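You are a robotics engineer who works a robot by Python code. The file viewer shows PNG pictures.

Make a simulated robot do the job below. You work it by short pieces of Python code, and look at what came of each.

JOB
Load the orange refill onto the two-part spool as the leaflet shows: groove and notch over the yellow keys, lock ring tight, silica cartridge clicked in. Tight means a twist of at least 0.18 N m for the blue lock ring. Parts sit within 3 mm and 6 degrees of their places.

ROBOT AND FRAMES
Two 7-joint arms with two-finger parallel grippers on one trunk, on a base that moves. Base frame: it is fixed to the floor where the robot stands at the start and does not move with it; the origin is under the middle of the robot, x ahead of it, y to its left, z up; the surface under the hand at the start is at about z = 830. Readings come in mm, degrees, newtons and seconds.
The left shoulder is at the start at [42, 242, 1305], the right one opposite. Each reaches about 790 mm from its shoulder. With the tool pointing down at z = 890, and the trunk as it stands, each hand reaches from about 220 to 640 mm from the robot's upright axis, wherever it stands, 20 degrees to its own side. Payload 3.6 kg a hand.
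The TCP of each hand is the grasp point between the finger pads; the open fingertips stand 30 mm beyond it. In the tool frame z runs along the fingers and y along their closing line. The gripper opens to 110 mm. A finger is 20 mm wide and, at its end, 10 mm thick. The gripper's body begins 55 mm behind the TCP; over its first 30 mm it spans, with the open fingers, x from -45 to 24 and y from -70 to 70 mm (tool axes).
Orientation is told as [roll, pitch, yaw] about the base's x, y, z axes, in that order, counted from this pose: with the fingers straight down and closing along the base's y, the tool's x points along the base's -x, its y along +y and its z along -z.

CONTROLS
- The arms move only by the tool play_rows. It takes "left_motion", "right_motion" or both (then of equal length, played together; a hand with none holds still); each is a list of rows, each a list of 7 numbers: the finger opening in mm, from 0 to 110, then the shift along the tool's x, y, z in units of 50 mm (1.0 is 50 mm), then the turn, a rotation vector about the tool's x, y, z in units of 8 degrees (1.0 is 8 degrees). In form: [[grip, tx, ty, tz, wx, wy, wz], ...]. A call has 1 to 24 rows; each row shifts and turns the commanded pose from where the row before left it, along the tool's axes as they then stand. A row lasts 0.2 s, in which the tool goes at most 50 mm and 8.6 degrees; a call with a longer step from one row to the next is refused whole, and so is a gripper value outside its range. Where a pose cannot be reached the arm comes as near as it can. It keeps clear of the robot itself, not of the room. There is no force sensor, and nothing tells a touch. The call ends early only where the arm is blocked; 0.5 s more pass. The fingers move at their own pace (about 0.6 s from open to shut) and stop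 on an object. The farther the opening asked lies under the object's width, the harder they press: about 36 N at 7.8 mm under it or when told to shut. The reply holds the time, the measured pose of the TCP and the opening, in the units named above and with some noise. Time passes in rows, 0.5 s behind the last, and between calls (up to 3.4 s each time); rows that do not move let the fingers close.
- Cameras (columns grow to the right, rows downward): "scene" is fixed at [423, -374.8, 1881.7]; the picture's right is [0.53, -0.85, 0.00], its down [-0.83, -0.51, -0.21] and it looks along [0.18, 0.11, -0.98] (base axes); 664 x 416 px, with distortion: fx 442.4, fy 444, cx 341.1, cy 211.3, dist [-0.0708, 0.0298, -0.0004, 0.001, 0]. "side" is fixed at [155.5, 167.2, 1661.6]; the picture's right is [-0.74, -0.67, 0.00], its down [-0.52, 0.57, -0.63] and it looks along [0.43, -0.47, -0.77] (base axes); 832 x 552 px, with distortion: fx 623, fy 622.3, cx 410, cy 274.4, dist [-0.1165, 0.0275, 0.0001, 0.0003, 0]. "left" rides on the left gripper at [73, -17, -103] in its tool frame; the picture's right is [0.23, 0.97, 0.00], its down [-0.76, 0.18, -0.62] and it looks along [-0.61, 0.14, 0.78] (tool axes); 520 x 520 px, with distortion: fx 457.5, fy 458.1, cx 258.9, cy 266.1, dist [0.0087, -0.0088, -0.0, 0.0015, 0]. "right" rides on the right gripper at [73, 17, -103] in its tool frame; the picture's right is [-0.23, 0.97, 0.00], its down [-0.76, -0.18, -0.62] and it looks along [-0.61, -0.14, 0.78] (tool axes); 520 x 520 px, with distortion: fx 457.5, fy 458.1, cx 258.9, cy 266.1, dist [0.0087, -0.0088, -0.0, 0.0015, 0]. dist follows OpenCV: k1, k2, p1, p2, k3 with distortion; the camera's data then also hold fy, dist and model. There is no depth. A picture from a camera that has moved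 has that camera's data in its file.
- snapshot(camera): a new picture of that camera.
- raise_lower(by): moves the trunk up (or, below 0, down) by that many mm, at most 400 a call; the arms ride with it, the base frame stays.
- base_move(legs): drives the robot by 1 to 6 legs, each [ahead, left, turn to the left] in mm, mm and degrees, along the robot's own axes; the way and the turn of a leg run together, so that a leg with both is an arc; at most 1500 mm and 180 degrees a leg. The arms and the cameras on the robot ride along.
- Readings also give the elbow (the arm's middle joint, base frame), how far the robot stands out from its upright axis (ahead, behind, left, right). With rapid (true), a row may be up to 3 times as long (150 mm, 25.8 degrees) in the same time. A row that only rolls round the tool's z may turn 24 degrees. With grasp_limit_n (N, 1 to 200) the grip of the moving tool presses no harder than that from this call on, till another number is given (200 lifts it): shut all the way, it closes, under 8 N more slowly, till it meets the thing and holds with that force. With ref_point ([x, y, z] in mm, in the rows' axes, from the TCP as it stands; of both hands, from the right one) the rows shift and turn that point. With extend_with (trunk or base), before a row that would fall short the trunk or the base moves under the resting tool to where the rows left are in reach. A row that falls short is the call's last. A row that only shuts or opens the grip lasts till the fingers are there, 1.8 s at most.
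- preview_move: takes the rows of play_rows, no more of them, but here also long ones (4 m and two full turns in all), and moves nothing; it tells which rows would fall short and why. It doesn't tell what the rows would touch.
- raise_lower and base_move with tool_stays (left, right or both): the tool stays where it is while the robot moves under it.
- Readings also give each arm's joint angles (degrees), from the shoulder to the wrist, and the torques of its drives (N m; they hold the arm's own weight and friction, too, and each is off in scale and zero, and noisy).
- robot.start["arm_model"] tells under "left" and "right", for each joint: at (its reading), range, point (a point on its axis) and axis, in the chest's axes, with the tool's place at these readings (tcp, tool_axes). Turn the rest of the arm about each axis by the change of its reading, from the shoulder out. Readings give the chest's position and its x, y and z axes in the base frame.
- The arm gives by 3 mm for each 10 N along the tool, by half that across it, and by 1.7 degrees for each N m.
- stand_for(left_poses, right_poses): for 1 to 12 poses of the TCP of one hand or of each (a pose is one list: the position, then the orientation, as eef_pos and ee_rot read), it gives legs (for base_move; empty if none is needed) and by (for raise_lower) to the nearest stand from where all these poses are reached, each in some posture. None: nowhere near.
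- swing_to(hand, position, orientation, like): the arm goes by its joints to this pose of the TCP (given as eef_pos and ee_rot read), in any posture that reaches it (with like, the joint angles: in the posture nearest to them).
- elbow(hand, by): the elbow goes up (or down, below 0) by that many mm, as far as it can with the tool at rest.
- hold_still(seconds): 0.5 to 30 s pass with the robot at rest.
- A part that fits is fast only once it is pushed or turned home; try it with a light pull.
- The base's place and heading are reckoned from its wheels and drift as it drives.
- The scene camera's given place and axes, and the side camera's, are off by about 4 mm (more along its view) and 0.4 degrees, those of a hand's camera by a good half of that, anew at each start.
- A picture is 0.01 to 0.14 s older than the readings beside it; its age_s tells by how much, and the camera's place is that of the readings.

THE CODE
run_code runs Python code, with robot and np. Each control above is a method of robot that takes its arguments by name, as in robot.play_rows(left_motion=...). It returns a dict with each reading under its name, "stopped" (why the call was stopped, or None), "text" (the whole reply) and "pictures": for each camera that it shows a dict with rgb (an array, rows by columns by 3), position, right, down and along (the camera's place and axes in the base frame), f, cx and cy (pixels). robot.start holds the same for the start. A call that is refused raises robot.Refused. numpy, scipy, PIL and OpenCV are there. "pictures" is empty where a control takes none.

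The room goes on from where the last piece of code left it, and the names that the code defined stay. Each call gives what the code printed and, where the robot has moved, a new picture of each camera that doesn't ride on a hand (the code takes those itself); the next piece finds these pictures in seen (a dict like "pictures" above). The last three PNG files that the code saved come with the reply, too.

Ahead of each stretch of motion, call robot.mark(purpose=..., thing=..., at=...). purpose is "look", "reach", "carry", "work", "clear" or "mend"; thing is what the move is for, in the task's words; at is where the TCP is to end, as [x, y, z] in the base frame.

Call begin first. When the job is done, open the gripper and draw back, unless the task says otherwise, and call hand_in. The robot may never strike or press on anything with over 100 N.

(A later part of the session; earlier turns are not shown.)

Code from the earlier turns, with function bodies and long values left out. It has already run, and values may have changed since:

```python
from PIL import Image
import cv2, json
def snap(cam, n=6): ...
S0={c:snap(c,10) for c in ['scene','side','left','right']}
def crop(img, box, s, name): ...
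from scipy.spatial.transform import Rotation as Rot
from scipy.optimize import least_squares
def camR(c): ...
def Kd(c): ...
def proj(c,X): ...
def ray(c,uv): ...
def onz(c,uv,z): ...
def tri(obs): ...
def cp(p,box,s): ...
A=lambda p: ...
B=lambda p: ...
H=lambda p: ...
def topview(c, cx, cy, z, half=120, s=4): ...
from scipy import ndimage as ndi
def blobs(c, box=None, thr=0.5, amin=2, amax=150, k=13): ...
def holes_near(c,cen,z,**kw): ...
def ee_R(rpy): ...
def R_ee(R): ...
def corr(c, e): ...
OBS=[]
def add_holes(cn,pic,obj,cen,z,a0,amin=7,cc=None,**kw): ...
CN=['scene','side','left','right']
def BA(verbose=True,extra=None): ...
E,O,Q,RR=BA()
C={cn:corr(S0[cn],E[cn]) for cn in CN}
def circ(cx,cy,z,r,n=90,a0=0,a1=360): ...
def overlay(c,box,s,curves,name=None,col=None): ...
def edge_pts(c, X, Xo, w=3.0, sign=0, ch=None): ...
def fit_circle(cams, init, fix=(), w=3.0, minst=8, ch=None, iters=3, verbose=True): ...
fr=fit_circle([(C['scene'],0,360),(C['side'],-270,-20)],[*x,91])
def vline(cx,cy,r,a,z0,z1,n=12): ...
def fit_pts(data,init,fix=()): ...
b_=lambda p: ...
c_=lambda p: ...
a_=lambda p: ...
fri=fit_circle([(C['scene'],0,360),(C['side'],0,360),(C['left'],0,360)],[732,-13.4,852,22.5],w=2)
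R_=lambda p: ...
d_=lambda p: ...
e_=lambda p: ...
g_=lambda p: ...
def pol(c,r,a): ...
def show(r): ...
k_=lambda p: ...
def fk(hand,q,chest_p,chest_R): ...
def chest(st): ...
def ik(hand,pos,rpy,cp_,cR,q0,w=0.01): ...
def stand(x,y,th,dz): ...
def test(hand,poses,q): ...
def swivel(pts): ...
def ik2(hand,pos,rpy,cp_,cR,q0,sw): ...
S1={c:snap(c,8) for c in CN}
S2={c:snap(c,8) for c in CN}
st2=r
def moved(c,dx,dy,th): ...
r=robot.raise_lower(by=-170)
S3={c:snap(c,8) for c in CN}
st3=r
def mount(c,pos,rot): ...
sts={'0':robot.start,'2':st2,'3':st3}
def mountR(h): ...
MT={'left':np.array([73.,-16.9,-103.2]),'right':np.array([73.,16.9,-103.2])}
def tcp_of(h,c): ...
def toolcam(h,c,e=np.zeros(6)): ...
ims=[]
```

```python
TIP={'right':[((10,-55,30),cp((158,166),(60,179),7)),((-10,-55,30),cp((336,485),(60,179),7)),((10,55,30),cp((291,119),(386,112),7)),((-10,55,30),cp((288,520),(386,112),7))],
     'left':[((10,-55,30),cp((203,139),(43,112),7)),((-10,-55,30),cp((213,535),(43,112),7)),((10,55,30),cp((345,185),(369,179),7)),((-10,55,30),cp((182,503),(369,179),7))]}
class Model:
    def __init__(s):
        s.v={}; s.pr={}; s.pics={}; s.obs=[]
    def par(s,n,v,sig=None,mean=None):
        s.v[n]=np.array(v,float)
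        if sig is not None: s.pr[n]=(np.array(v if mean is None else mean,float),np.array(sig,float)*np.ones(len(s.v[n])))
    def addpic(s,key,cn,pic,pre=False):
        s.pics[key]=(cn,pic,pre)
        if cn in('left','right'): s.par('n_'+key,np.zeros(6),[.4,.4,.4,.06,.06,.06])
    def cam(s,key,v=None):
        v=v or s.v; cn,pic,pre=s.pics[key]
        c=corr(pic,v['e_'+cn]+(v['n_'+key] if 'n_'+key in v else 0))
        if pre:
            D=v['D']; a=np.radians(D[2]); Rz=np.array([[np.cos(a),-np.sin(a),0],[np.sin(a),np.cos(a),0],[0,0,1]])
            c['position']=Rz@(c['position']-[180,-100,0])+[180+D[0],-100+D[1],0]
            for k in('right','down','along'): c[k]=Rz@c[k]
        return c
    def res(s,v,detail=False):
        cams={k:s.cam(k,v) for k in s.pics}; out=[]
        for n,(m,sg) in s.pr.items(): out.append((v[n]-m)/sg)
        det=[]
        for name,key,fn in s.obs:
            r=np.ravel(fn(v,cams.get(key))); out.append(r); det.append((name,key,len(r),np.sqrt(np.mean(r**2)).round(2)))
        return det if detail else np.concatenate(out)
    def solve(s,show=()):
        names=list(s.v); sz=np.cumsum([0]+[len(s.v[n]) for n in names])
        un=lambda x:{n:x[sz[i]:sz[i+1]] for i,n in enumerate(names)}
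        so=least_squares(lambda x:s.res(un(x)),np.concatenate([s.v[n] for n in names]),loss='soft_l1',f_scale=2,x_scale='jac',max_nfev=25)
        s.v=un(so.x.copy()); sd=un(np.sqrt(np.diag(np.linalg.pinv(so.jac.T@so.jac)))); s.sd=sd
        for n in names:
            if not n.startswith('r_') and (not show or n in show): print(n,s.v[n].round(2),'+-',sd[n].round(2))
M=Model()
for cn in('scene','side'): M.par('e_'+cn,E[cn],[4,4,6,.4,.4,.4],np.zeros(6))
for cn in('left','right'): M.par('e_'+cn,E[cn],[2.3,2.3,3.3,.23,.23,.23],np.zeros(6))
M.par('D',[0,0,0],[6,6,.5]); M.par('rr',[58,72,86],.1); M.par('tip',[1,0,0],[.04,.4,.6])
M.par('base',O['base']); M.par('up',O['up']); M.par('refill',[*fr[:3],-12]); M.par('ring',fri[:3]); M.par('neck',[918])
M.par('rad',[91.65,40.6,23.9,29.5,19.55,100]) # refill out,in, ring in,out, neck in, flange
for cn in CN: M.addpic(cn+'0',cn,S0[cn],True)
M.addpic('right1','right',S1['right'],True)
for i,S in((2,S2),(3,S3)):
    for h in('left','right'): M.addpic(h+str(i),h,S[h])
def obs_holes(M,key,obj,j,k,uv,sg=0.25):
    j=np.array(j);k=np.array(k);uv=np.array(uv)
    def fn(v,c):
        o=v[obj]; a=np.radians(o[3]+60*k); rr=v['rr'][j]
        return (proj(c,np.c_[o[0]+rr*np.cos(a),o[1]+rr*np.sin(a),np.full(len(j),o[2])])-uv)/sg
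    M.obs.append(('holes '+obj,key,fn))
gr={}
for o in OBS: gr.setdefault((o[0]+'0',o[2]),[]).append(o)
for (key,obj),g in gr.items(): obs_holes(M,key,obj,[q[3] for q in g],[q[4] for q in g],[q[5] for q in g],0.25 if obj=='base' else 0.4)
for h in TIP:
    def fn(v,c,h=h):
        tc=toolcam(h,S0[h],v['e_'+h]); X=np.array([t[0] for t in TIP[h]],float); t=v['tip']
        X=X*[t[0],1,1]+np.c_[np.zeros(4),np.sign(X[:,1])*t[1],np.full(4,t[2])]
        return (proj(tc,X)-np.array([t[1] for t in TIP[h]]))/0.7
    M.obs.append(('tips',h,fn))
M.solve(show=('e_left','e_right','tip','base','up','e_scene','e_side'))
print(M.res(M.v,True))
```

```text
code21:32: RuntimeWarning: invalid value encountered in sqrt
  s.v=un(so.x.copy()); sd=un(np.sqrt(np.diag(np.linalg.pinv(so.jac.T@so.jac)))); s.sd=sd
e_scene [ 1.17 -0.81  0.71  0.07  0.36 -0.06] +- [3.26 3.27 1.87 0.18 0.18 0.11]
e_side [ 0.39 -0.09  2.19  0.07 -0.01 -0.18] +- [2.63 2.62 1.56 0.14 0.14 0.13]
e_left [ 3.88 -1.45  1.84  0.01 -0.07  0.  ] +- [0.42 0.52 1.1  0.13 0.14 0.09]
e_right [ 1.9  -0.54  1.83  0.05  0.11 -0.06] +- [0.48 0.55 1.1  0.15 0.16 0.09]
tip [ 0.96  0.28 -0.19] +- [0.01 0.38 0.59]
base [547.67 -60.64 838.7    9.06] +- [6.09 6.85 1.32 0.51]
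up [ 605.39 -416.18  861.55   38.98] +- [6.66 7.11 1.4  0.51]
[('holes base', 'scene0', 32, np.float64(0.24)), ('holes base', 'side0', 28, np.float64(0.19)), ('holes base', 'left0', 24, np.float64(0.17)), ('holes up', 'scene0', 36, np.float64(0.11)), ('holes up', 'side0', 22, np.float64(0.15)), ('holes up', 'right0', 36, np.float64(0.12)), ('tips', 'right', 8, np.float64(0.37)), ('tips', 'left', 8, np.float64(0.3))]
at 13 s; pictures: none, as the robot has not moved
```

```python
def tool_mask(h,width=110):
    # True where the gripper does not hide the view
    tc=toolcam(h,S0[h],M.v['e_'+h]); m=np.ones((520,520),np.uint8)
    for sy in(-1,1):
        w=width/2
        X=np.array([[x,sy*(w+dy),z] for x in(-11.5,11.5) for dy,z in((-1.5,31.5),(12,31.5),(-1.5,-55),(28,-55),(18,0))])
        cv2.fillConvexPoly(m,cv2.convexHull(proj(tc,X).round().astype(np.int32)),0)
    pl=np.array([[0,372],[519,292],[519,519],[0,519]] if h=='right' else [[0,306],[519,385],[519,519],[0,519]],np.int32)
    cv2.fillPoly(m,[pl],0); m[:3]=0; m[:,:3]=0; m[:,-3:]=0; m[:4,:18]=0
    return m.astype(bool)
def vis(c,uv,mask=None):
    Hh,W=c['rgb'].shape[:2]; k=(uv[:,0]>2)&(uv[:,0]<W-3)&(uv[:,1]>2)&(uv[:,1]<Hh-3)
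    if mask is not None:
        i=np.clip(uv.round().astype(int),0,[W-1,Hh-1]); k&=mask[i[:,1],i[:,0]]
    return k
CIRC={'ref_out':(lambda v:(*v['refill'][:3],v['rad'][0]),None),'ref_in':(lambda v:(*v['refill'][:3],v['rad'][1]),(1,1,.5)),
      'ring_in':(lambda v:(*v['ring'],v['rad'][2]),(.5,.5,.7)),'ring_out':(lambda v:(*v['ring'],v['rad'][3]),(-.3,-.2,-.9)),
      'neck_in':(lambda v:(*v['base'][:2],v['neck'][0],v['rad'][4]),(.6,.6,.6)),'fl_out':(lambda v:(*v['base'][:3],v['rad'][5]),(-.6,-.6,-.6))}
EDGE={}
def obs_circle(M,key,name,a0=0,a1=360,w=3,mask=None,minst=8,step=6):
    g,ch=CIRC[name]; c=M.cam(key); x=g(M.v); n=max(8,int((a1-a0)/step))
    X=circ(*x,n,a0,a1); uv,stg=edge_pts(c,X,circ(*x[:3],x[3]+2,n,a0,a1),w,ch=ch)
    k=(stg>minst)&vis(c,uv,mask)&vis(c,proj(c,X),mask); uv=uv[k]
    M.obs=[o for o in M.obs if not(o[0]==name and o[1]==key)]
    if len(uv)<5: return 0
    mmpx=np.linalg.norm(np.array(x[:3])-c['position'])/c['f']; rn='r_'+key+name; M.par(rn,[0],0.25*mmpx)
    def fn(v,c):
        x=g(v); return (np.hypot(*(onz(c,uv,x[2])[:,:2]-x[:2]).T)-x[3]-v[rn][0])/(0.5*mmpx)
    M.obs.append((name,key,fn)); EDGE[key,name]=uv; return len(uv)
dz=-3; M.v['refill']=M.v['refill']+[1,2,dz,0]; M.v['ring']=M.v['ring']+[1,2,dz]; M.v['neck']+=dz
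mk={h:tool_mask(h) for h in('left','right')}
def alledges(w,wpost):
    for key,names,ar in [('scene0',['ref_out','ref_in','ring_in','ring_out','neck_in'],(0,360)),('side0',['ring_in','ring_out','neck_in'],(0,360)),('side0',['ref_out','ref_in'],(-250,-20))]:
        for n in names: obs_circle(M,key,n,*ar,w=min(w,1.8))
    for n in('ring_in','ring_out','neck_in'): obs_circle(M,'left0',n,w=2.5,mask=mk['left'])
    for n in('ref_out','ref_in','ring_in','ring_out','neck_in'): obs_circle(M,'right1',n,w=w,mask=mk['right'])
    if wpost:
        for key in('left2','left3','right2','right3'):
            for n in ('ref_out','ref_in','ring_in','ring_out'): print(key,n,obs_circle(M,key,n,w=wpost,mask=mk[key[:-1]]),end='; ')
alledges(3,0); M.solve(show=('refill','ring','neck','rad','base'))
ims=[overlay(M.cam(k),(0,0,520,390),1.4,[circ(*CIRC[n][0](M.v)) for n in CIRC]) for k in('right1','right2','right3','left3')]
Image.fromarray(np.vstack([np.hstack(ims[:2]),np.hstack(ims[2:])])).save('a.png')
```

```text
base [547.42 -59.82 840.34   9.05] +- [6.06 6.83 1.29 0.51]
refill [ 760.99 -194.48  764.83  107.08] +- [6.18 7.92 2.16 0.  ]
ring [675.82 -72.67 711.99] +- [6.09 7.45 1.85]
neck [900.47] +- [1.24]
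rad [ 81.9   73.27  57.66 110.43  41.54  62.43] +- [0.46 0.51 0.38 0.41 0.25 0.  ]
at 13 s; pictures: a.png
```

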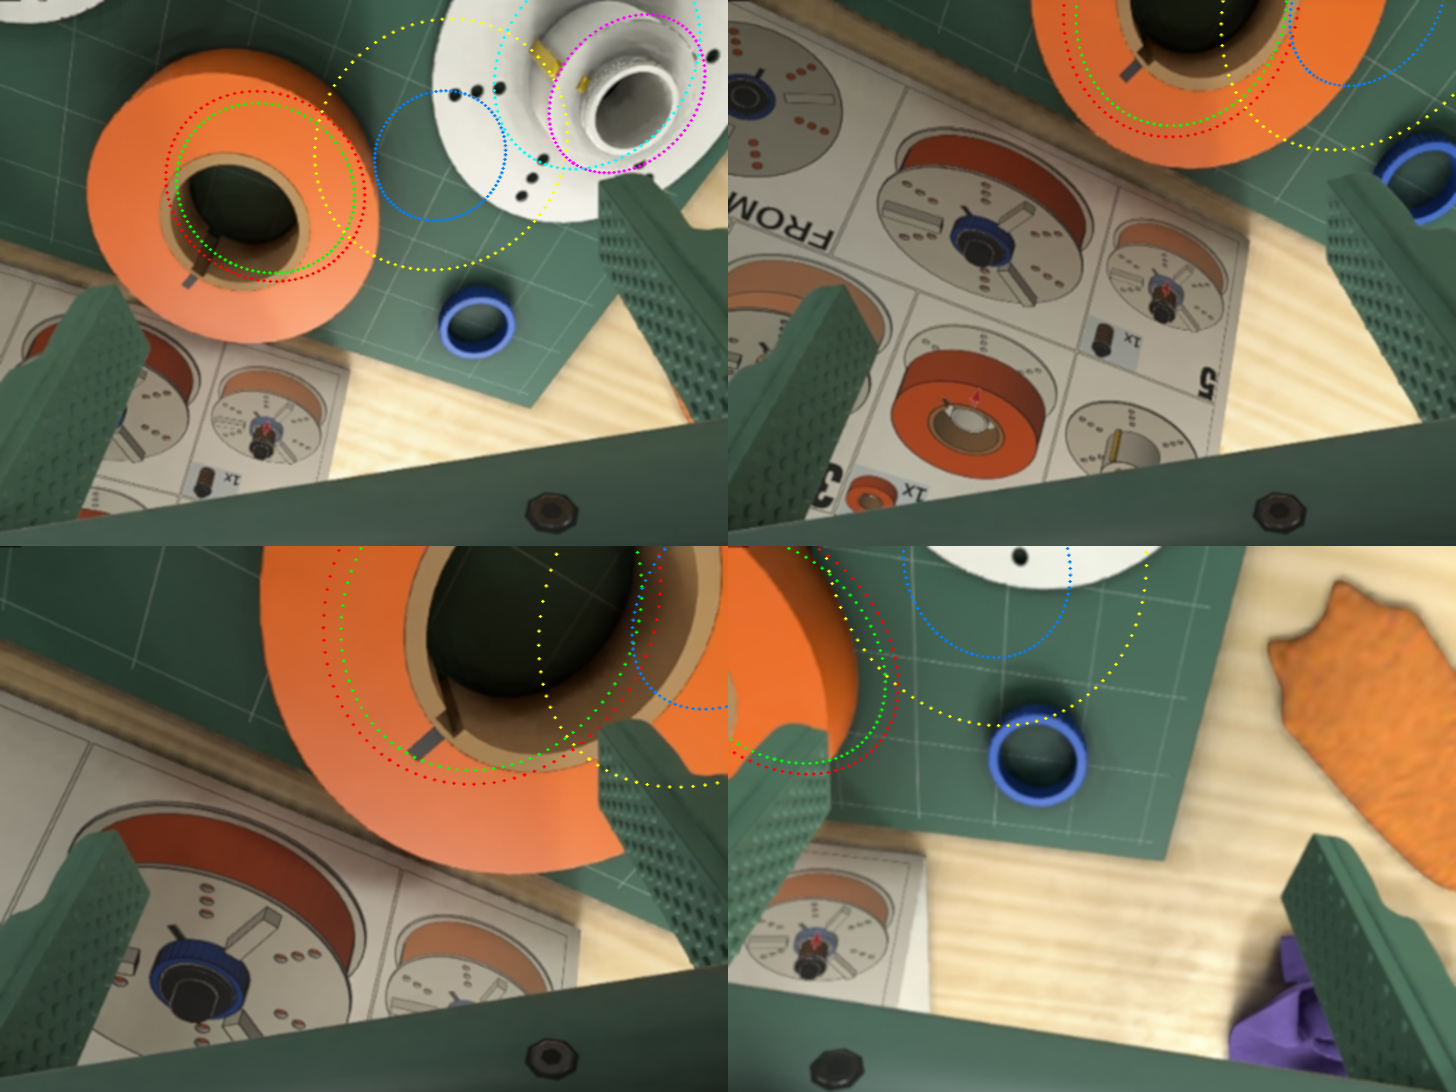

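```python
M.obs=[o for o in M.obs if o[0].startswith('holes') or o[0]=='tips']
for n in list(M.v):
    if n.startswith('r_'): del M.v[n]; del M.pr[n]
    elif n.startswith('n_'): M.v[n]=np.zeros(6)
M.par('refill',[fr[0]+1,fr[1]+2,fr[2]-3,-12],30); M.par('ring',fri[:3]+[1,2,-3],30); M.par('neck',[915],30); M.par('rad',[91.65,40.6,23.9,29.5,19.55,100],3)
M.v['D']=np.zeros(3)
M.solve(show=('base',))
alledges(3,0); M.solve(show=('refill','ring','neck','rad','base'))
alledges(2,0); M.solve(show=('refill','ring','neck','rad','base'))
ims=[overlay(M.cam(k),(0,0,520,390),1.4,[circ(*CIRC[n][0](M.v)) for n in CIRC]) for k in('right1','right2','right3','left3')]
Image.fromarray(np.vstack([np.hstack(ims[:2]),np.hstack(ims[2:])])).save('a.png')
```

```text
base [547.67 -60.64 838.7    9.06] +- [6.09 6.85 1.32 0.51]
base [548.85 -60.81 840.     8.93] +- [5.81 6.43 1.18 0.5 ]
refill [ 731.36 -214.72  892.24  -12.  ] +- [ 5.89  7.24  1.24 30.  ]
ring [735.21 -11.72 851.37] +- [5.87 7.27 1.26]
neck [916.56] +- [1.11]
rad [ 91.84  40.67  23.87  29.5   19.57 100.  ] +- [0.24 0.21 0.2  0.2  0.16 3.  ]
base [549.02 -60.4  840.67   8.95] +- [5.81 6.43 1.2  0.5 ]
refill [ 731.67 -214.29  892.76  -12.  ] +- [ 5.89  7.25  1.25 30.  ]
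ring [735.2  -11.23 852.23] +- [5.87 7.27 1.28]
neck [917.18] +- [1.12]
rad [ 91.81  40.69  23.87  29.47  19.61 100.  ] +- [0.25 0.21 0.2  0.2  0.16 3.  ]
at 13 s; pictures: a.png
```

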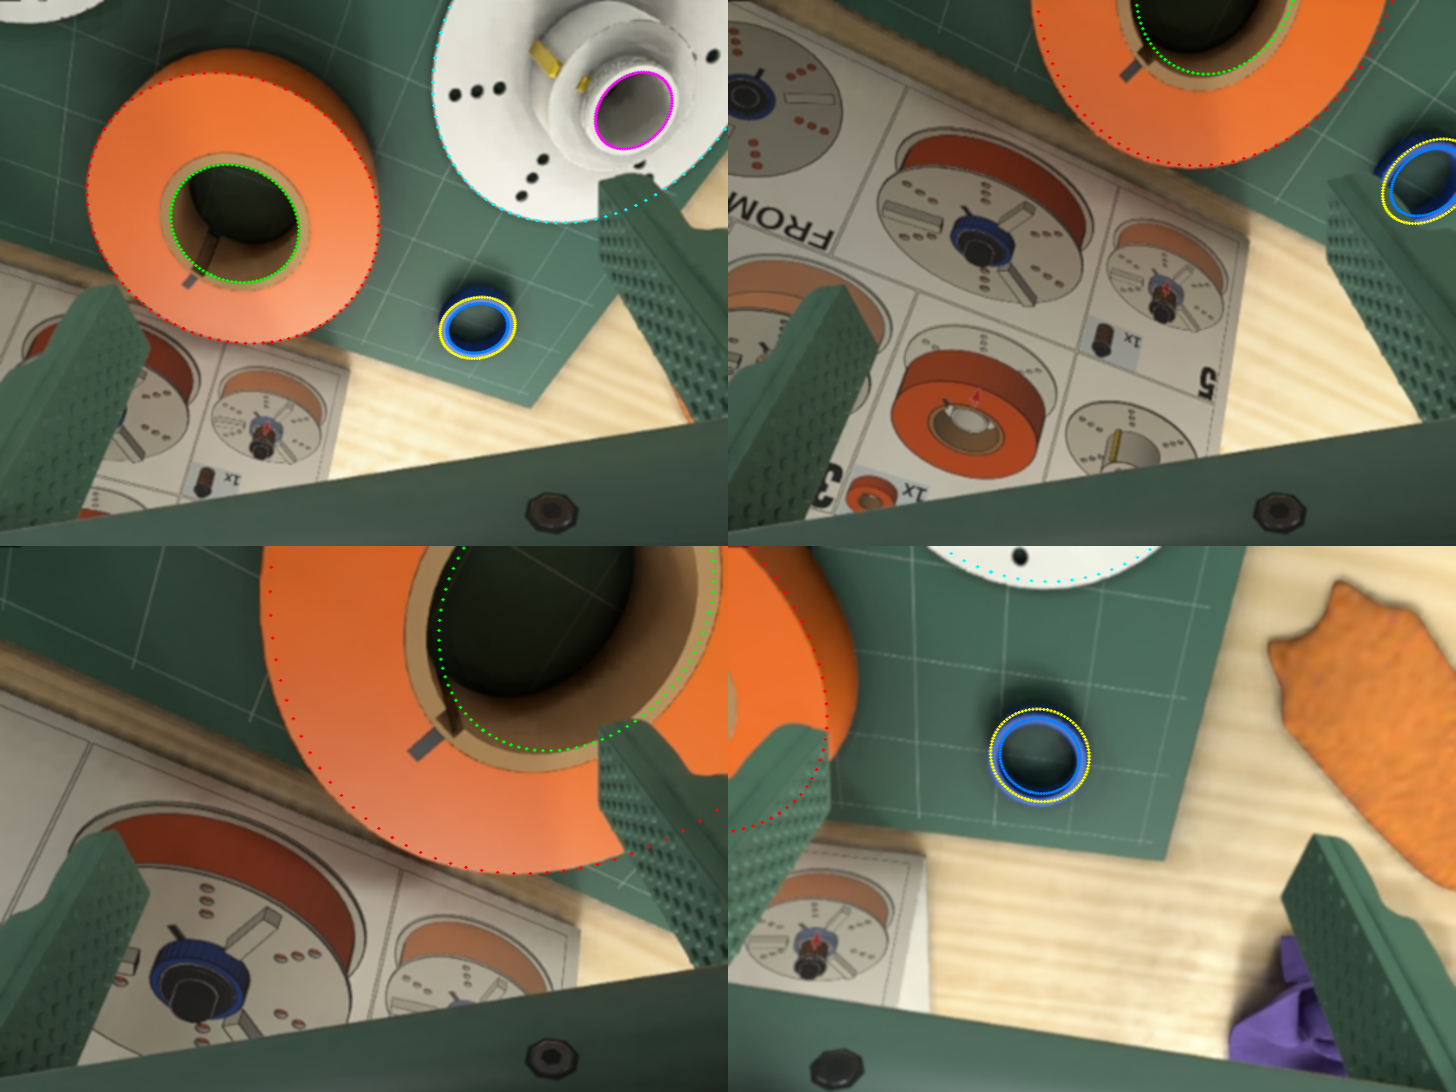

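```python
obs_circle(M,'right3','ref_out',w=11,mask=mk['right']); obs_circle(M,'right2','ref_out',w=6,mask=mk['right'])
obs_circle(M,'left3','ring_in',w=5,mask=mk['left']); obs_circle(M,'left3','fl_out',w=8,mask=mk['left'],step=3)
M.solve(show=('D',))
def auto_holes(M,key,obj,mask=None,sg=0.25,k=None,tol=5,thr=0.45):
    c=M.cam(key); o=M.v[obj]; mmpx=np.linalg.norm(o[:3]-c['position'])/c['f']
    kk=int(12/mmpx)|1; b=blobs(c,thr=thr,amin=3,amax=int(60/mmpx**2)+10,k=max(kk,9))
    J,K,UV=[],[],[]
    M.obs=[q for q in M.obs if not(q[0]=='holes '+obj and q[1]==key)]
    for j in range(3):
        for k in range(6):
            X=np.array([*pol(o,M.v['rr'][j],o[3]+60*k),o[2]]); u=proj(c,X)
            ring=proj(c,circ(*X,3.1,24)); 
            if not vis(c,proj(c,circ(*X,4.2,12)),mask).all() or len(b)==0: continue
            area=cv2.contourArea(ring.astype(np.float32)); d=np.hypot(*(b[:,:2]-u).T); i=d.argmin()
            if d[i]<tol and b[i,2]>0.65*area: J.append(j);K.append(k);UV.append(b[i,:2])
    if J: obs_holes(M,key,obj,J,K,UV,sg)
    return len(J)
print(auto_holes(M,'right1','base',mk['right']),auto_holes(M,'left3','base',mk['left']))
alledges(2,3); print()
obs_circle(M,'left3','fl_out',w=3,mask=mk['left'],step=3); obs_circle(M,'right1','fl_out',-150,0,w=3,mask=mk['right'])
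M.solve()
print(M.res(M.v,True))
ims=[topview(M.cam(k),M.v['refill'][0]+45,M.v['refill'][1]-10,M.v['refill'][2],20,12) for k in('right1','right2','right3')]
Image.fromarray(np.hstack(ims)).save('a.png')
ims=[topview(M.cam('right1'),M.v['base'][0]+5,M.v['base'][1]-33,z,20,12) for z in(841,896.5,901)]
Image.fromarray(np.hstack(ims)).save('b.png')
crop(S1['right']['rgb'],(365,0,505,130),9,'c.png')
```

```text
D [ 2.92 -1.34 -0.  ] +- [0.63 1.15 0.12]
7 0
left2 ref_out 17; left2 ref_in 32; left2 ring_in 60; left2 ring_out 60; left3 ref_out 8; left3 ref_in 0; left3 ring_in 60; left3 ring_out 60; right2 ref_out 29; right2 ref_in 27; right2 ring_in 14; right2 ring_out 12; right3 ref_out 22; right3 ref_in 34; right3 ring_in 0; right3 ring_out 0; 
e_scene [ 2.66 -1.35 -0.47  0.1   0.32  0.03] +- [2.12 1.85 1.35 0.1  0.11 0.08]
e_side [-0.68 -2.92  1.93 -0.04 -0.   -0.09] +- [1.24 1.47 1.18 0.08 0.07 0.07]
e_left [ 4.17 -1.88  1.69 -0.17 -0.17  0.08] +- [0.27 0.44 1.   0.07 0.08 0.07]
e_right [ 1.79 -1.09  2.2  -0.12  0.16 -0.07] +- [0.26 0.43 1.   0.07 0.08 0.07]
D [ 3.44 -1.05 -0.01] +- [0.56 0.85 0.08]
rr [58.   72.02 86.03] +- [0.07 0.07 0.08]
tip [ 0.96  0.22 -0.18] +- [0.01 0.34 0.58]
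base [552.56 -61.47 839.6    8.93] +- [0.58 0.52 1.09 0.1 ]
up [ 609.86 -417.39  861.71   38.96] +- [0.75 0.52 1.16 0.12]
refill [ 735.52 -215.45  891.4   -12.  ] +- [ 0.55  0.42  1.08 30.  ]
ring [738.84 -12.25 851.25] +- [0.6  0.47 1.13]
neck [916.38] +- [1.04]
rad [ 91.9   40.84  23.91  29.47  19.63 100.22] +- [0.16 0.12 0.13 0.13 0.16 0.21]
n_left0 [ 0.11  0.26 -0.28 -0.04 -0.    0.01] +- [0.36 0.38 0.37 0.05 0.05 0.05]
n_right0 [ 0.01  0.06  0.16  0.   -0.    0.01] +- [0.36 0.36 0.39 0.05 0.05 0.06]
n_right1 [ 0.04 -1.37  0.81  0.1   0.02 -0.  ] +- [0.35 0.53 0.4  0.07 0.05 0.05]
n_left2 [ 0.17 -0.09  0.04 -0.    0.01  0.06] +- [0.37 0.36 0.36 0.05 0.05 0.05]
n_right2 [-0.09  0.    0.18 -0.01 -0.01 -0.03] +- [0.34 0.35 0.38 0.05 0.05 0.05]
n_left3 [-0.26  0.04 -0.25  0.02 -0.03 -0.02] +- [0.35 0.34 0.39 0.05 0.05 0.05]
n_right3 [ 0.13  0.49 -0.52 -0.08  0.02  0.01] +- [0.32 0.38 0.42 0.07 0.06 0.06]
[('holes base', 'scene0', 32, np.float64(0.26)), ('holes base', 'side0', 28, np.float64(0.19)), ('holes base', 'left0', 24, np.float64(0.21)), ('holes up', 'scene0', 36, np.float64(0.14)), ('holes up', 'side0', 22, np.float64(0.19)), ('holes up', 'right0', 36, np.float64(0.19)), ('tips', 'right', 8, np.float64(0.48)), ('tips', 'left', 8, np.float64(0.64)), ('holes base', 'right1', 14, np.float64(0.24)), ('ref_out', 'scene0', 60, np.float64(0.46)), ('ref_in', 'scene0', 60, np.float64(0.59)), ('ring_in', 'scene0', 60, np.float64(0.21)), ('ring_out', 'scene0', 60, np.float64(0.26)), ('neck_in', 'scene0', 60, np.float64(0.2)), ('ring_in', 'side0', 60, np.float64(0.23)), ('ring_out', 'side0', 60, np.float64(0.32)), ('neck_in', 'side0', 60, np.float64(0.19)), ('ref_out', 'side0', 36, np.float64(0.91)), ('ref_in', 'side0', 38, np.float64(0.36)), ('ring_in', 'left0', 60, np.float64(0.25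)), ('ring_out', 'left0', 60, np.float64(0.35)), ('neck_in', 'left0', 60, np.float64(0.21)), ('ref_out', 'right1', 58, np.float64(0.58)), ('ref_in', 'right1', 58, np.float64(0.27)), ('ring_in', 'right1', 60, np.float64(0.17)), ('ring_out', 'right1', 60, np.float64(0.3)), ('neck_in', 'right1', 60, np.float64(0.24)), ('ref_out', 'left2', 17, np.float64(1.26)), ('ref_in', 'left2', 32, np.float64(0.7)), ('ring_in', 'left2', 60, np.float64(0.25)), ('ring_out', 'left2', 60, np.float64(0.32)), ('ref_out', 'left3', 8, np.float64(0.48)), ('ring_in', 'left3', 60, np.float64(0.24)), ('ring_out', 'left3', 60, np.float64(0.36)), ('ref_out', 'right2', 29, np.float64(0.5)), ('ref_in', 'right2', 27, np.float64(0.77)), ('ring_in', 'right2', 14, np.float64(0.15)), ('ring_out', 'right2', 12, np.float64(0.39)), ('ref_out', 'right3', 22, np.float64(0.68)), ('ref_in', 'right3', 34, np.float64(0.35)), ('fl_out', 'left3', 24, np.float64(0.25)), ('fl_out', 'right1', 14, np.float64(0.21))]
at 13 s; pictures: a.png, b.png, c.png
```

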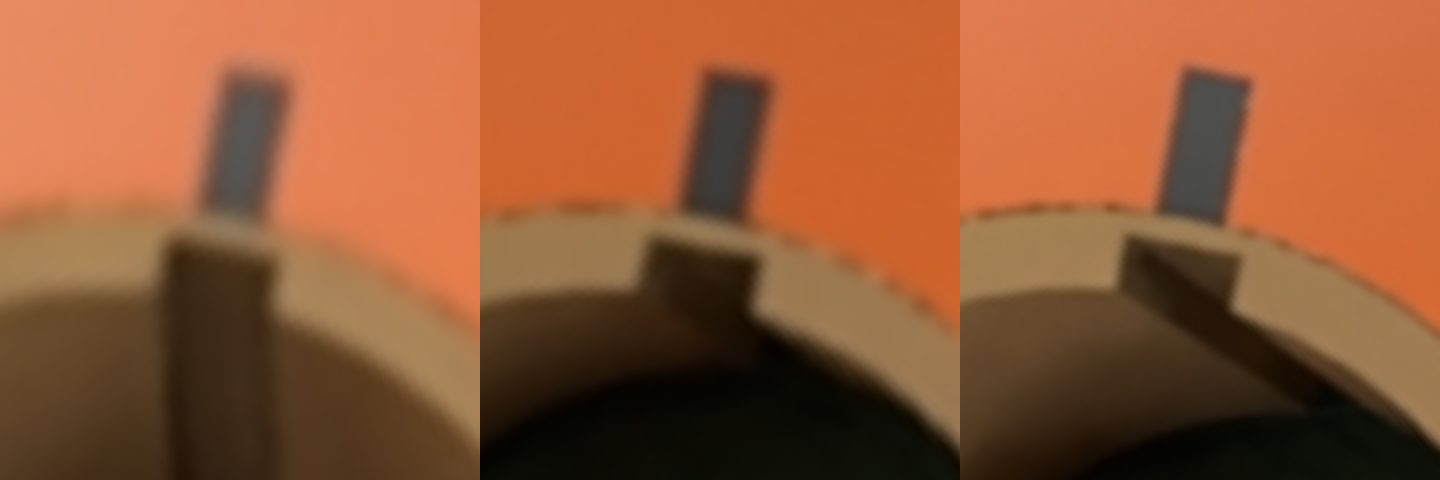

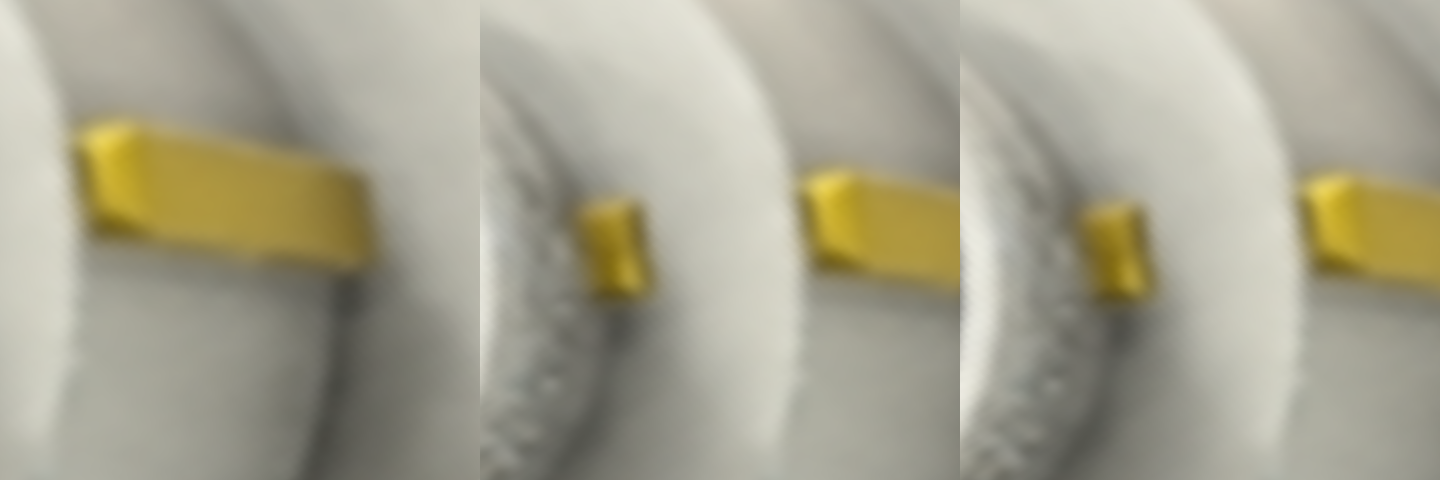

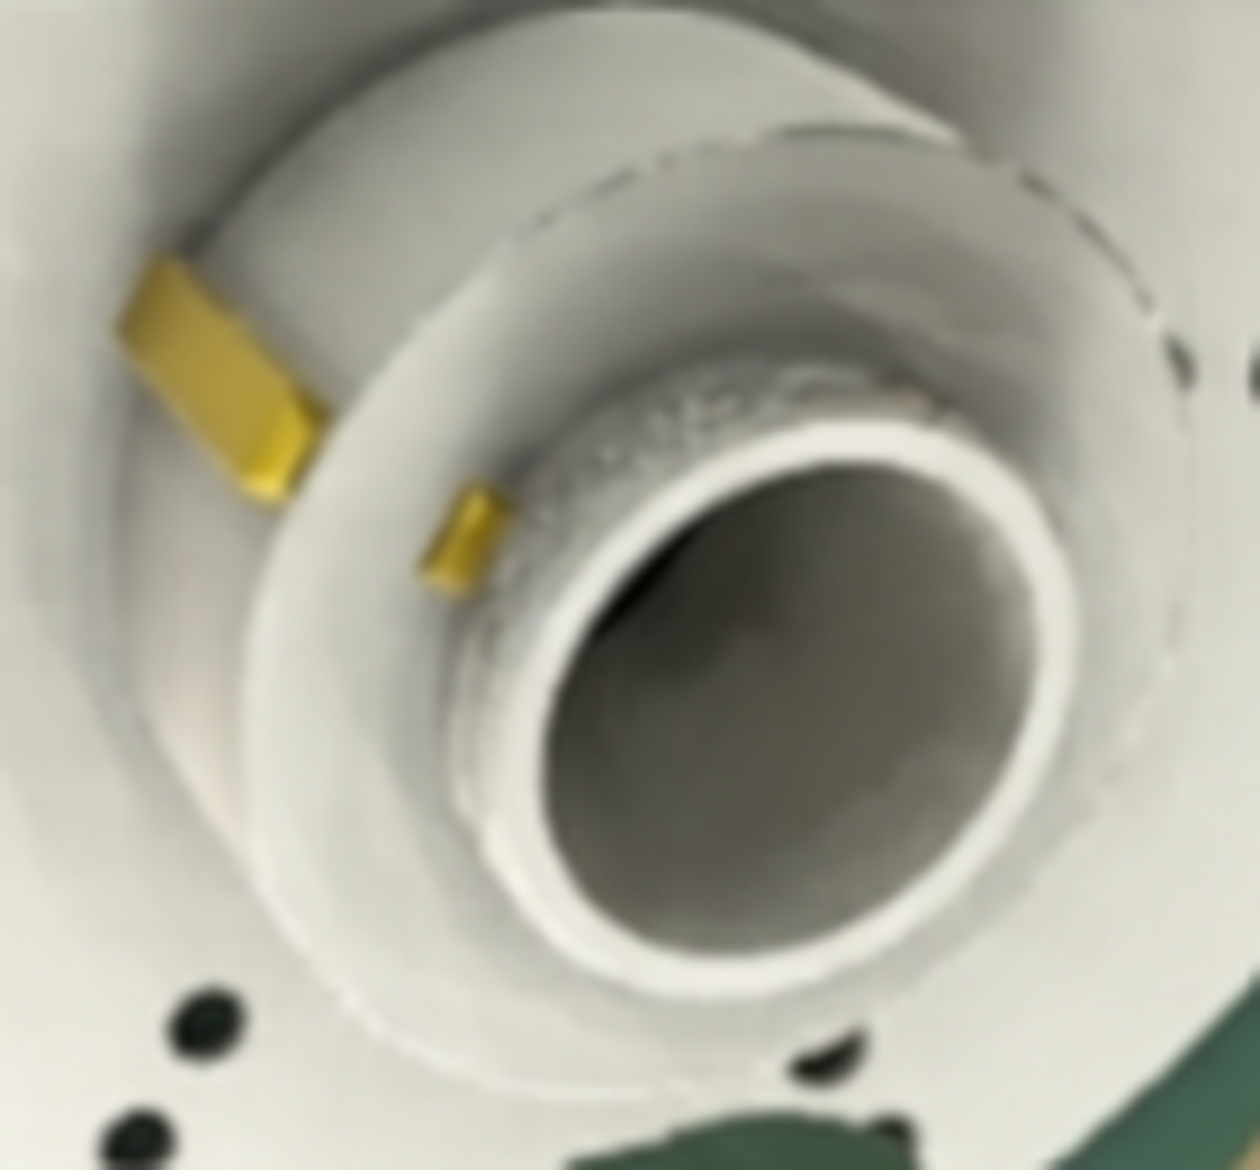

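```python
from scipy.interpolate import PchipInterpolator
CMD={h:list(tcp_of(h,S3[h]))+[110.] for h in('left','right')}
def path(h,wps,n=None,vmax=40,wmax=7.5,ease=True):
    # wps: [(pos,R,grip),...]; smooth path from the commanded pose; returns list of (p,R,g)
    p0,R0,g0=CMD[h]; P_=[p0]+[np.array(w[0],float) for w in wps]; Rs=[R0]+[w[1] for w in wps]; G=[g0]+[w[2] for w in wps]
    d=[Rot.from_matrix(Rs[i+1]@Rs[i].T).as_rotvec() for i in range(len(wps))]
    L=np.array([max(np.linalg.norm(P_[i+1]-P_[i])/vmax,np.degrees(np.linalg.norm(d[i]))/wmax,1e-3) for i in range(len(wps))]); s=np.r_[0,np.cumsum(L)]
    fp=PchipInterpolator(s,np.array(P_)); fa=PchipInterpolator(s,np.arange(len(s)))
    def build(n):
        t=np.arange(1,n+1)/n
        if ease and n>2:
            v=np.minimum(1,np.minimum((np.arange(n)+.7)/2.2,(n-np.arange(n)-.3)/2.7)); t=np.cumsum(v)/v.sum()
        out=[]
        for u in t*s[-1]:
            u=min(u,s[-1]); i=min(np.searchsorted(s,u,side='right')-1,len(wps)-1); a=(u-s[i])/L[i]
            out.append((fp(u),Rot.from_rotvec(d[i]*a).as_matrix()@Rs[i],G[i+1]))
        return out
    if n: return build(n)
    n=max(1,int(np.ceil(s[-1])))
    while True:
        o=build(n); rw=np.array(to_rows(h,o))
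        if np.linalg.norm(rw[:,1:4],axis=1).max()*50<=min(vmax*1.15,49) and np.linalg.norm(rw[:,4:],axis=1).max()*8<=min(wmax*1.1,8.5): return o
        n+=1
def to_rows(h,pl):
    p,R,_=CMD[h]; rows=[]
    for q,Q,g in pl:
        rows.append([float(g),*(R.T@(q-p)/50).tolist(),*(np.degrees(Rot.from_matrix(R.T@Q).as_rotvec())/8).tolist()]); p,R=q,Q
    return rows
LOG=[]
def play(quiet=False,preview=False,**kw):
    pls={h:kw.pop(h) for h in('left','right') if h in kw}; n=max(len(v) for v in pls.values())
    for h in pls: pls[h]=pls[h]+[pls[h][-1]]*(n-len(pls[h]))
    if preview:
        print(robot.preview_move(**{h+'_motion':to_rows(h,pls[h])[:24] for h in pls})['text']); return
    for i in range(0,n,24):
        r=robot.play_rows(**{h+'_motion':to_rows(h,pls[h][i:i+24]) for h in pls},**kw)
        for h in pls: CMD[h]=list(pls[h][min(i+24,n)-1])
        LOG.append(r)
        if r['stopped']: print('STOPPED',r['stopped'],r['text']); break
    if not quiet:
        for h in pls: print(h,'cmd',CMD[h][0].round(1),R_ee(CMD[h][1]).round(2),'read',r[h+'_eef_pos'],r[h+'_ee_rot'],'w',r[h+'_width'],'\n   q',r[h+'_joint angles'],'tau',r[h+'_joint torques'],'elbow',r[h+'_elbow'])
        print('t',r['t'],'chest',r['chest position'])
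    return r
def Y(y,r=0,p=0): return ee_R([r,p,y])
def big(c,name,s=2,box=(0,0,520,400)): crop(c['rgb'],box,s,name)
ref=M.v['refill'].copy(); ga=-11.35; phi=ga-30; psi=phi+90
gp=np.array([*pol(ref,65.8,phi),ref[2]-14+30]); print(gp)
pr=path('right',[(gp+[0,0,45],Y(psi),70),(gp,Y(psi),70)],vmax=25)
pl=path('left',[([680,140,1090],Y(35),85)],n=max(len(pr),7))
print(len(pr),len(pl)); play(preview=True,left=pl,right=pr)
robot.mark(purpose='reach',thing='orange refill',at=gp.tolist())
r=play(left=pl,right=pr)
S4={c:snap(c,6) for c in('right','side')}; big(S4['right'],'a.png'); print(tcp_of('right',S4['right'])[0],R_ee(tcp_of('right',S4['right'])[1]))
```

```text
[ 784.92  -258.921  907.404]
6 7
every row is in reach
left cmd [ 680.  140. 1090.] [ 0.  0. 35.] read [681.5, 139.4, 1089.8] [-0.1, 0.1, 34.5] w 84.9 
   q [137.2, 36.4, -114.1, 93.3, 151.8, -106.0, 114.2] tau [14.77, -0.1, 9.14, -1.54, 0.04, 0.23, -0.2] elbow [461.9, 327.6, 1279.4]
right cmd [ 784.9 -258.9  907.4] [ 0.    0.   48.65] read [784.0, -258.9, 909.3] [-0.4, -0.3, 48.6] w 69.9 
   q [95.6, 33.0, -86.7, 78.3, 119.5, -108.1, 35.5] tau [16.92, 1.15, 6.61, 0.52, 0.09, 0.01, 0.04] elbow [572.7, -459.4, 1104.9]
t 15.4 chest [249.5, -93.5, 1136.1]
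[ 784.668 -258.059  908.884] [-0.324 -0.224 48.453]
at 15 s; pictures: scene, side, a.png
```

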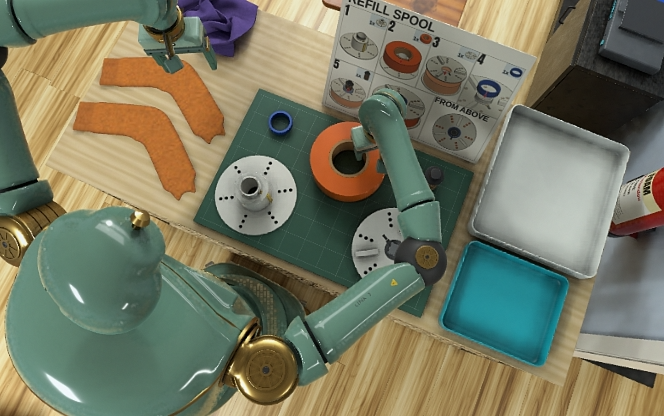

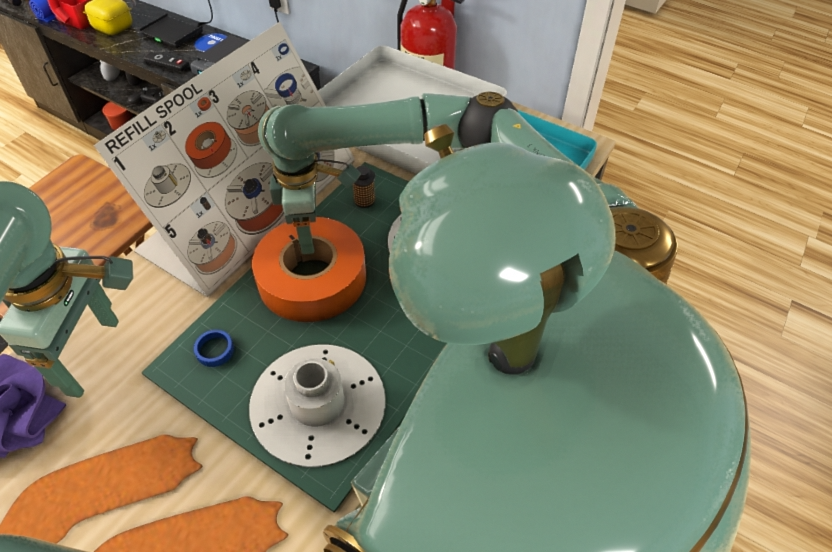

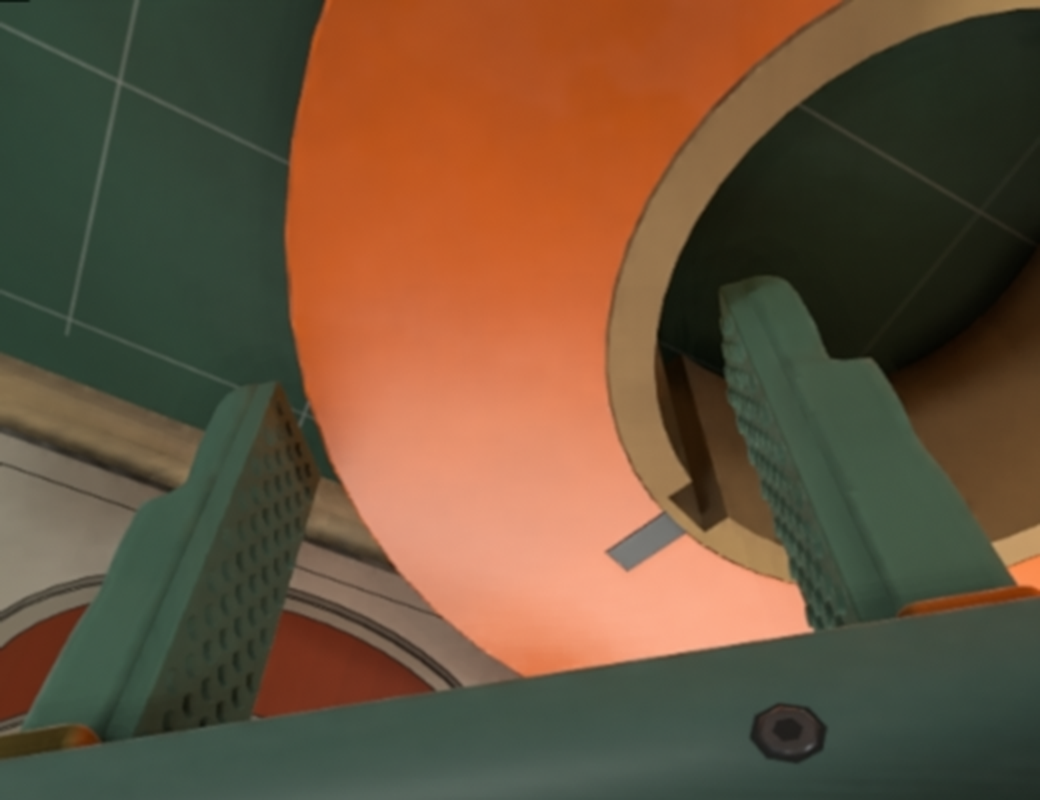

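```python
def TC(h,pic): return toolcam(h,pic,M.v['e_'+h])
def onplane(c,uv,p0,n):
    v=ray(c,uv); n=np.array(n,float); t=((np.array(p0)-c['position'])@n)/(v@n); return c['position']+v*t[:,None]
tc=TC('right',S4['right'])
print(onplane(tc,H([(720,290),(765,277),(792,285),(815,325),(830,358),(872,360),(915,440),(1012,583)]),[9.6,0,0],[1,0,0]))
print(onplane(tc,H([(277,383),(240,388),(217,405),(185,487),(140,510),(118,553),(25,725)]),[9.6,0,0],[1,0,0]))
def frame(x):
    # object frame: position, tilt about x,y (deg), spin (deg); z of object = -z tool (up)
    return np.array(x[:3]), Rot.from_rotvec(np.radians([x[3],x[4],0])).as_matrix()@Rot.from_euler('z',x[5],degrees=True).as_matrix()
def ocirc(x,r,dz=0,n=120,a0=0,a1=360):
    p,R=frame(x); return circ(0,0,dz,r,n,a0,a1)@R.T+p
def fit_obj(c,x0,circles,mask=None,pts=None,prior=(20,20,20,2,2,20),w=(8,3,2),verbose=True,minst=6):
    # circles: (r,dz,ch,a0,a1); pts: [(Xobj,uv)]
    x=np.array(x0,float); x0=x.copy()
    for ww in w:
        data=[]
        for r,dz,ch,a0,a1 in circles:
            n=int((a1-a0)/2.5); X=ocirc(x,r,dz,n,a0,a1); uv,stg=edge_pts(c,X,ocirc(x,r+2,dz,n,a0,a1),ww,ch=ch)
            k=(stg>minst)&vis(c,uv,mask)&vis(c,proj(c,X),mask); data.append((r,dz,uv[k]))
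        def f(y):
            p,R=frame(y); out=[(y-x0)/np.array(prior)*0.15]
            for r,dz,uv in data:
                if len(uv): Q=(onplane(c,uv,p+R[:,2]*dz,R[:,2])-p)@R; out.append(np.hypot(Q[:,0],Q[:,1])-r)
            for Xo,uv in (pts or []):
                Q=(onplane(c,uv,p+R[:,2]*Xo[2],R[:,2])[0]-p)@R; out.append((Q[:2]-Xo[:2])*2)
            return np.concatenate(out)
        s=least_squares(f,x,loss='cauchy',f_scale=0.2); x=s.x
    if verbose: print('fit',x.round(2),'mad',np.median(np.abs(s.fun[6:])).round(3),[len(d[2]) for d in data])
    return x
def mark_px(c,x,r0=46.5,r1=62):
    # grey mark on the refill: rectify, centroid angle
    p,R=frame(x); rr,tt=np.meshgrid(np.arange(49.5,57.5,.2),np.arange(-8,8,.1),indexing='ij')
    X=np.stack([rr,tt,0*rr],-1).reshape(-1,3)@R.T+p; uv=proj(c,X)
    V=np.stack([ndi.map_coordinates(c['rgb'][...,k].astype(float),[uv[:,1],uv[:,0]],order=1) for k in range(3)],-1).reshape(*rr.shape,3)
    g=V[...,0]; w=np.clip((np.percentile(g,80)-g)/(np.percentile(g,80)-g.min())-.25,0,.5)
    return np.degrees(np.arctan2((w*tt).sum()/w.sum(),(w*rr).sum()/w.sum()))
RC=[(91.9,0,None,0,360),(40.85,0,(1,1,.5),12,348),(47.2,0,(1,-1,-.3),8,352)]
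xr=fit_obj(tc,[0,65.8,17.5,0,0,-120],RC[:2],tool_mask('right',70),w=(10,4,2))
for i in range(2): xr[5]+=mark_px(tc,xr)
print(xr)
# core outer radius
uv,stg=edge_pts(tc,ocirc(xr,47,0,140),ocirc(xr,49,0,140),4,ch=(1,-1,-.3)); k=vis(tc,uv,tool_mask('right',70))&(stg>6)
p,R=frame(xr); Q=(onplane(tc,uv[k],p,R[:,2])-p)@R; print('core',np.median(np.hypot(Q[:,0],Q[:,1])))
overlay(tc,(0,0,520,400),2,[ocirc(xr,91.9),ocirc(xr,40.85),np.array([[r,0,0] for r in range(40,62,2)])@R.T+p],'a.png');
```

```text
[[  9.6    35.324  28.842]
 [  9.6    42.19   29.975]
 [  9.6    45.132  25.558]
 [  9.6    45.169  12.57 ]
 [  9.6    44.754   3.446]
 [  9.6    49.186   1.032]
 [  9.6    48.454 -16.836]
 [  9.6    49.044 -40.213]]
[[  9.6   -35.381  29.117]
 [  9.6   -42.014  30.125]
 [  9.6   -44.859  25.842]
 [  9.6   -43.403   3.088]
 [  9.6   -48.97   -0.573]
 [  9.6   -48.837  -9.807]
 [  9.6   -49.072 -37.975]]
fit [   1.26   64.14   15.43   -1.57    0.09 -120.  ] mad 0.046 [29, 50]
[   1.26    64.136   15.426   -1.571    0.087 -120.41 ]
core 47.722891573027326
at 15 s; pictures: a.png
```

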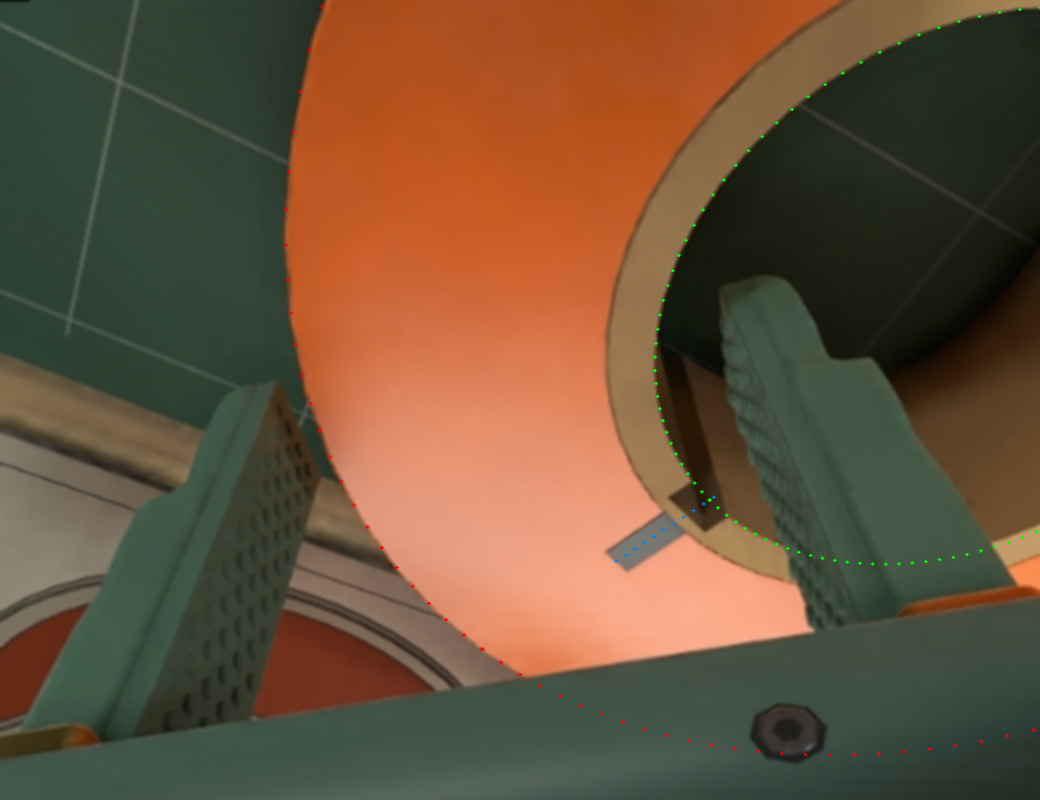

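```python
# reference radii with the tilt known
pT,RT=tcp_of('right',S4['right']); nz=-RT.T@np.array([0,0,1.]); mk70=tool_mask('right',70)
RC=[(91.9,0,None,0,360),(40.85,0,(1,1,.5),12,348),(47.7,0,(1,-1,-.3),8,352)]
for z in(16,17,17.5,18):
    out=[]
    for r,dz,ch,a0,a1 in RC:
        uv,stg=edge_pts(tc,ocirc(xr,r,0,140,a0,a1),ocirc(xr,r+2,0,140,a0,a1),3,ch=ch); k=vis(tc,uv,mk70)&(stg>6)
        out.append(onplane(tc,uv[k],[0,0,z],nz)[:,:2])
    s=least_squares(lambda y:np.concatenate([np.hypot(*(Q-y[:2]).T)-y[2+i] for i,Q in enumerate(out)]),[0,65,92,41,47.7],loss='cauchy',f_scale=.2)
    print(z,s.x,np.median(np.abs(s.fun)))
```

```text
16 [ 1.95  63.545 90.643 40.164 47.101] 0.0794636316275188
17 [ 1.348 63.932 91.422 40.509 47.506] 0.08037052959653224
17.5 [ 1.047 64.125 91.811 40.681 47.708] 0.0808262653304439
18 [ 0.746 64.319 92.201 40.853 47.911] 0.0812802293288506
at 15 s; pictures: none, as the robot has not moved
```

```python
RC=[(91.9,0,None,0,360),(40.72,0,(1,1,.5),12,348),(47.75,0,(1,-1,-.3),8,352)]
p,R,g=CMD['right']; p1=p+R@np.array([1.0,-1.55,0.5])
r=play(right=[(p1,R,58),(p1,R,0)])
S5=snap('right',4); mk52=tool_mask('right',52)
x5=fit_obj(TC('right',S5),[0,65.7,17.1,0,0,-120],RC,mk52,w=(6,3,2)); x5[5]+=mark_px(TC('right',S5),x5); print(x5)
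place=np.array([*pol(M.v['base'],65.7,-81.07-30),927])
robot.mark(purpose='carry',thing='orange refill',at=place.tolist())
r=play(right=path('right',[(p1+[0,0,35],R,0)],vmax=15))
S6=snap('right',4); big(S6,'a.png')
x6=fit_obj(TC('right',S6),x5,RC,mk52,w=(10,4,2),prior=(20,20,20,10,10,20)); x6[5]+=mark_px(TC('right',S6),x6); print(x6)
print(tcp_of('right',S6)[0],R_ee(tcp_of('right',S6)[1]))
```

```text
right cmd [ 785.4 -260.7  906.9] [ 0.    0.   48.65] read [783.5, -260.9, 908.5] [-0.4, -0.1, 48.6] w 52.1 
   q [95.5, 33.0, -86.7, 78.1, 119.4, -108.0, 35.2] tau [16.62, 2.12, 6.5, -0.41, -0.5, -0.14, -0.1] elbow [571.9, -457.8, 1101.9]
t 16.4 chest [249.0, -93.1, 1136.1]
fit [   0.63   65.7    15.55   -0.98    0.19 -120.  ] mad 0.069 [22, 29, 38]
[   0.634   65.703   15.549   -0.976    0.186 -120.612]
right cmd [ 785.4 -260.7  941.9] [ 0.    0.   48.65] read [785.9, -262.1, 941.4] [-0.9, 0.1, 48.6] w 51.9 
   q [99.5, 33.2, -86.9, 78.3, 123.7, -112.0, 37.2] tau [21.28, 0.21, 10.42, 0.7, 0.56, 0.42, 0.11] elbow [573.6, -458.1, 1123.9]
t 17.8 chest [249.9, -93.5, 1135.8]
fit [  -0.35   65.76   16.86   -0.14   -1.98 -120.61] mad 0.054 [22, 30, 39]
[  -0.35    65.756   16.861   -0.144   -1.976 -119.653]
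[ 786.754 -261.318  941.377] [-0.906  0.002 48.491]
at 18 s; pictures: scene, side, a.png
```

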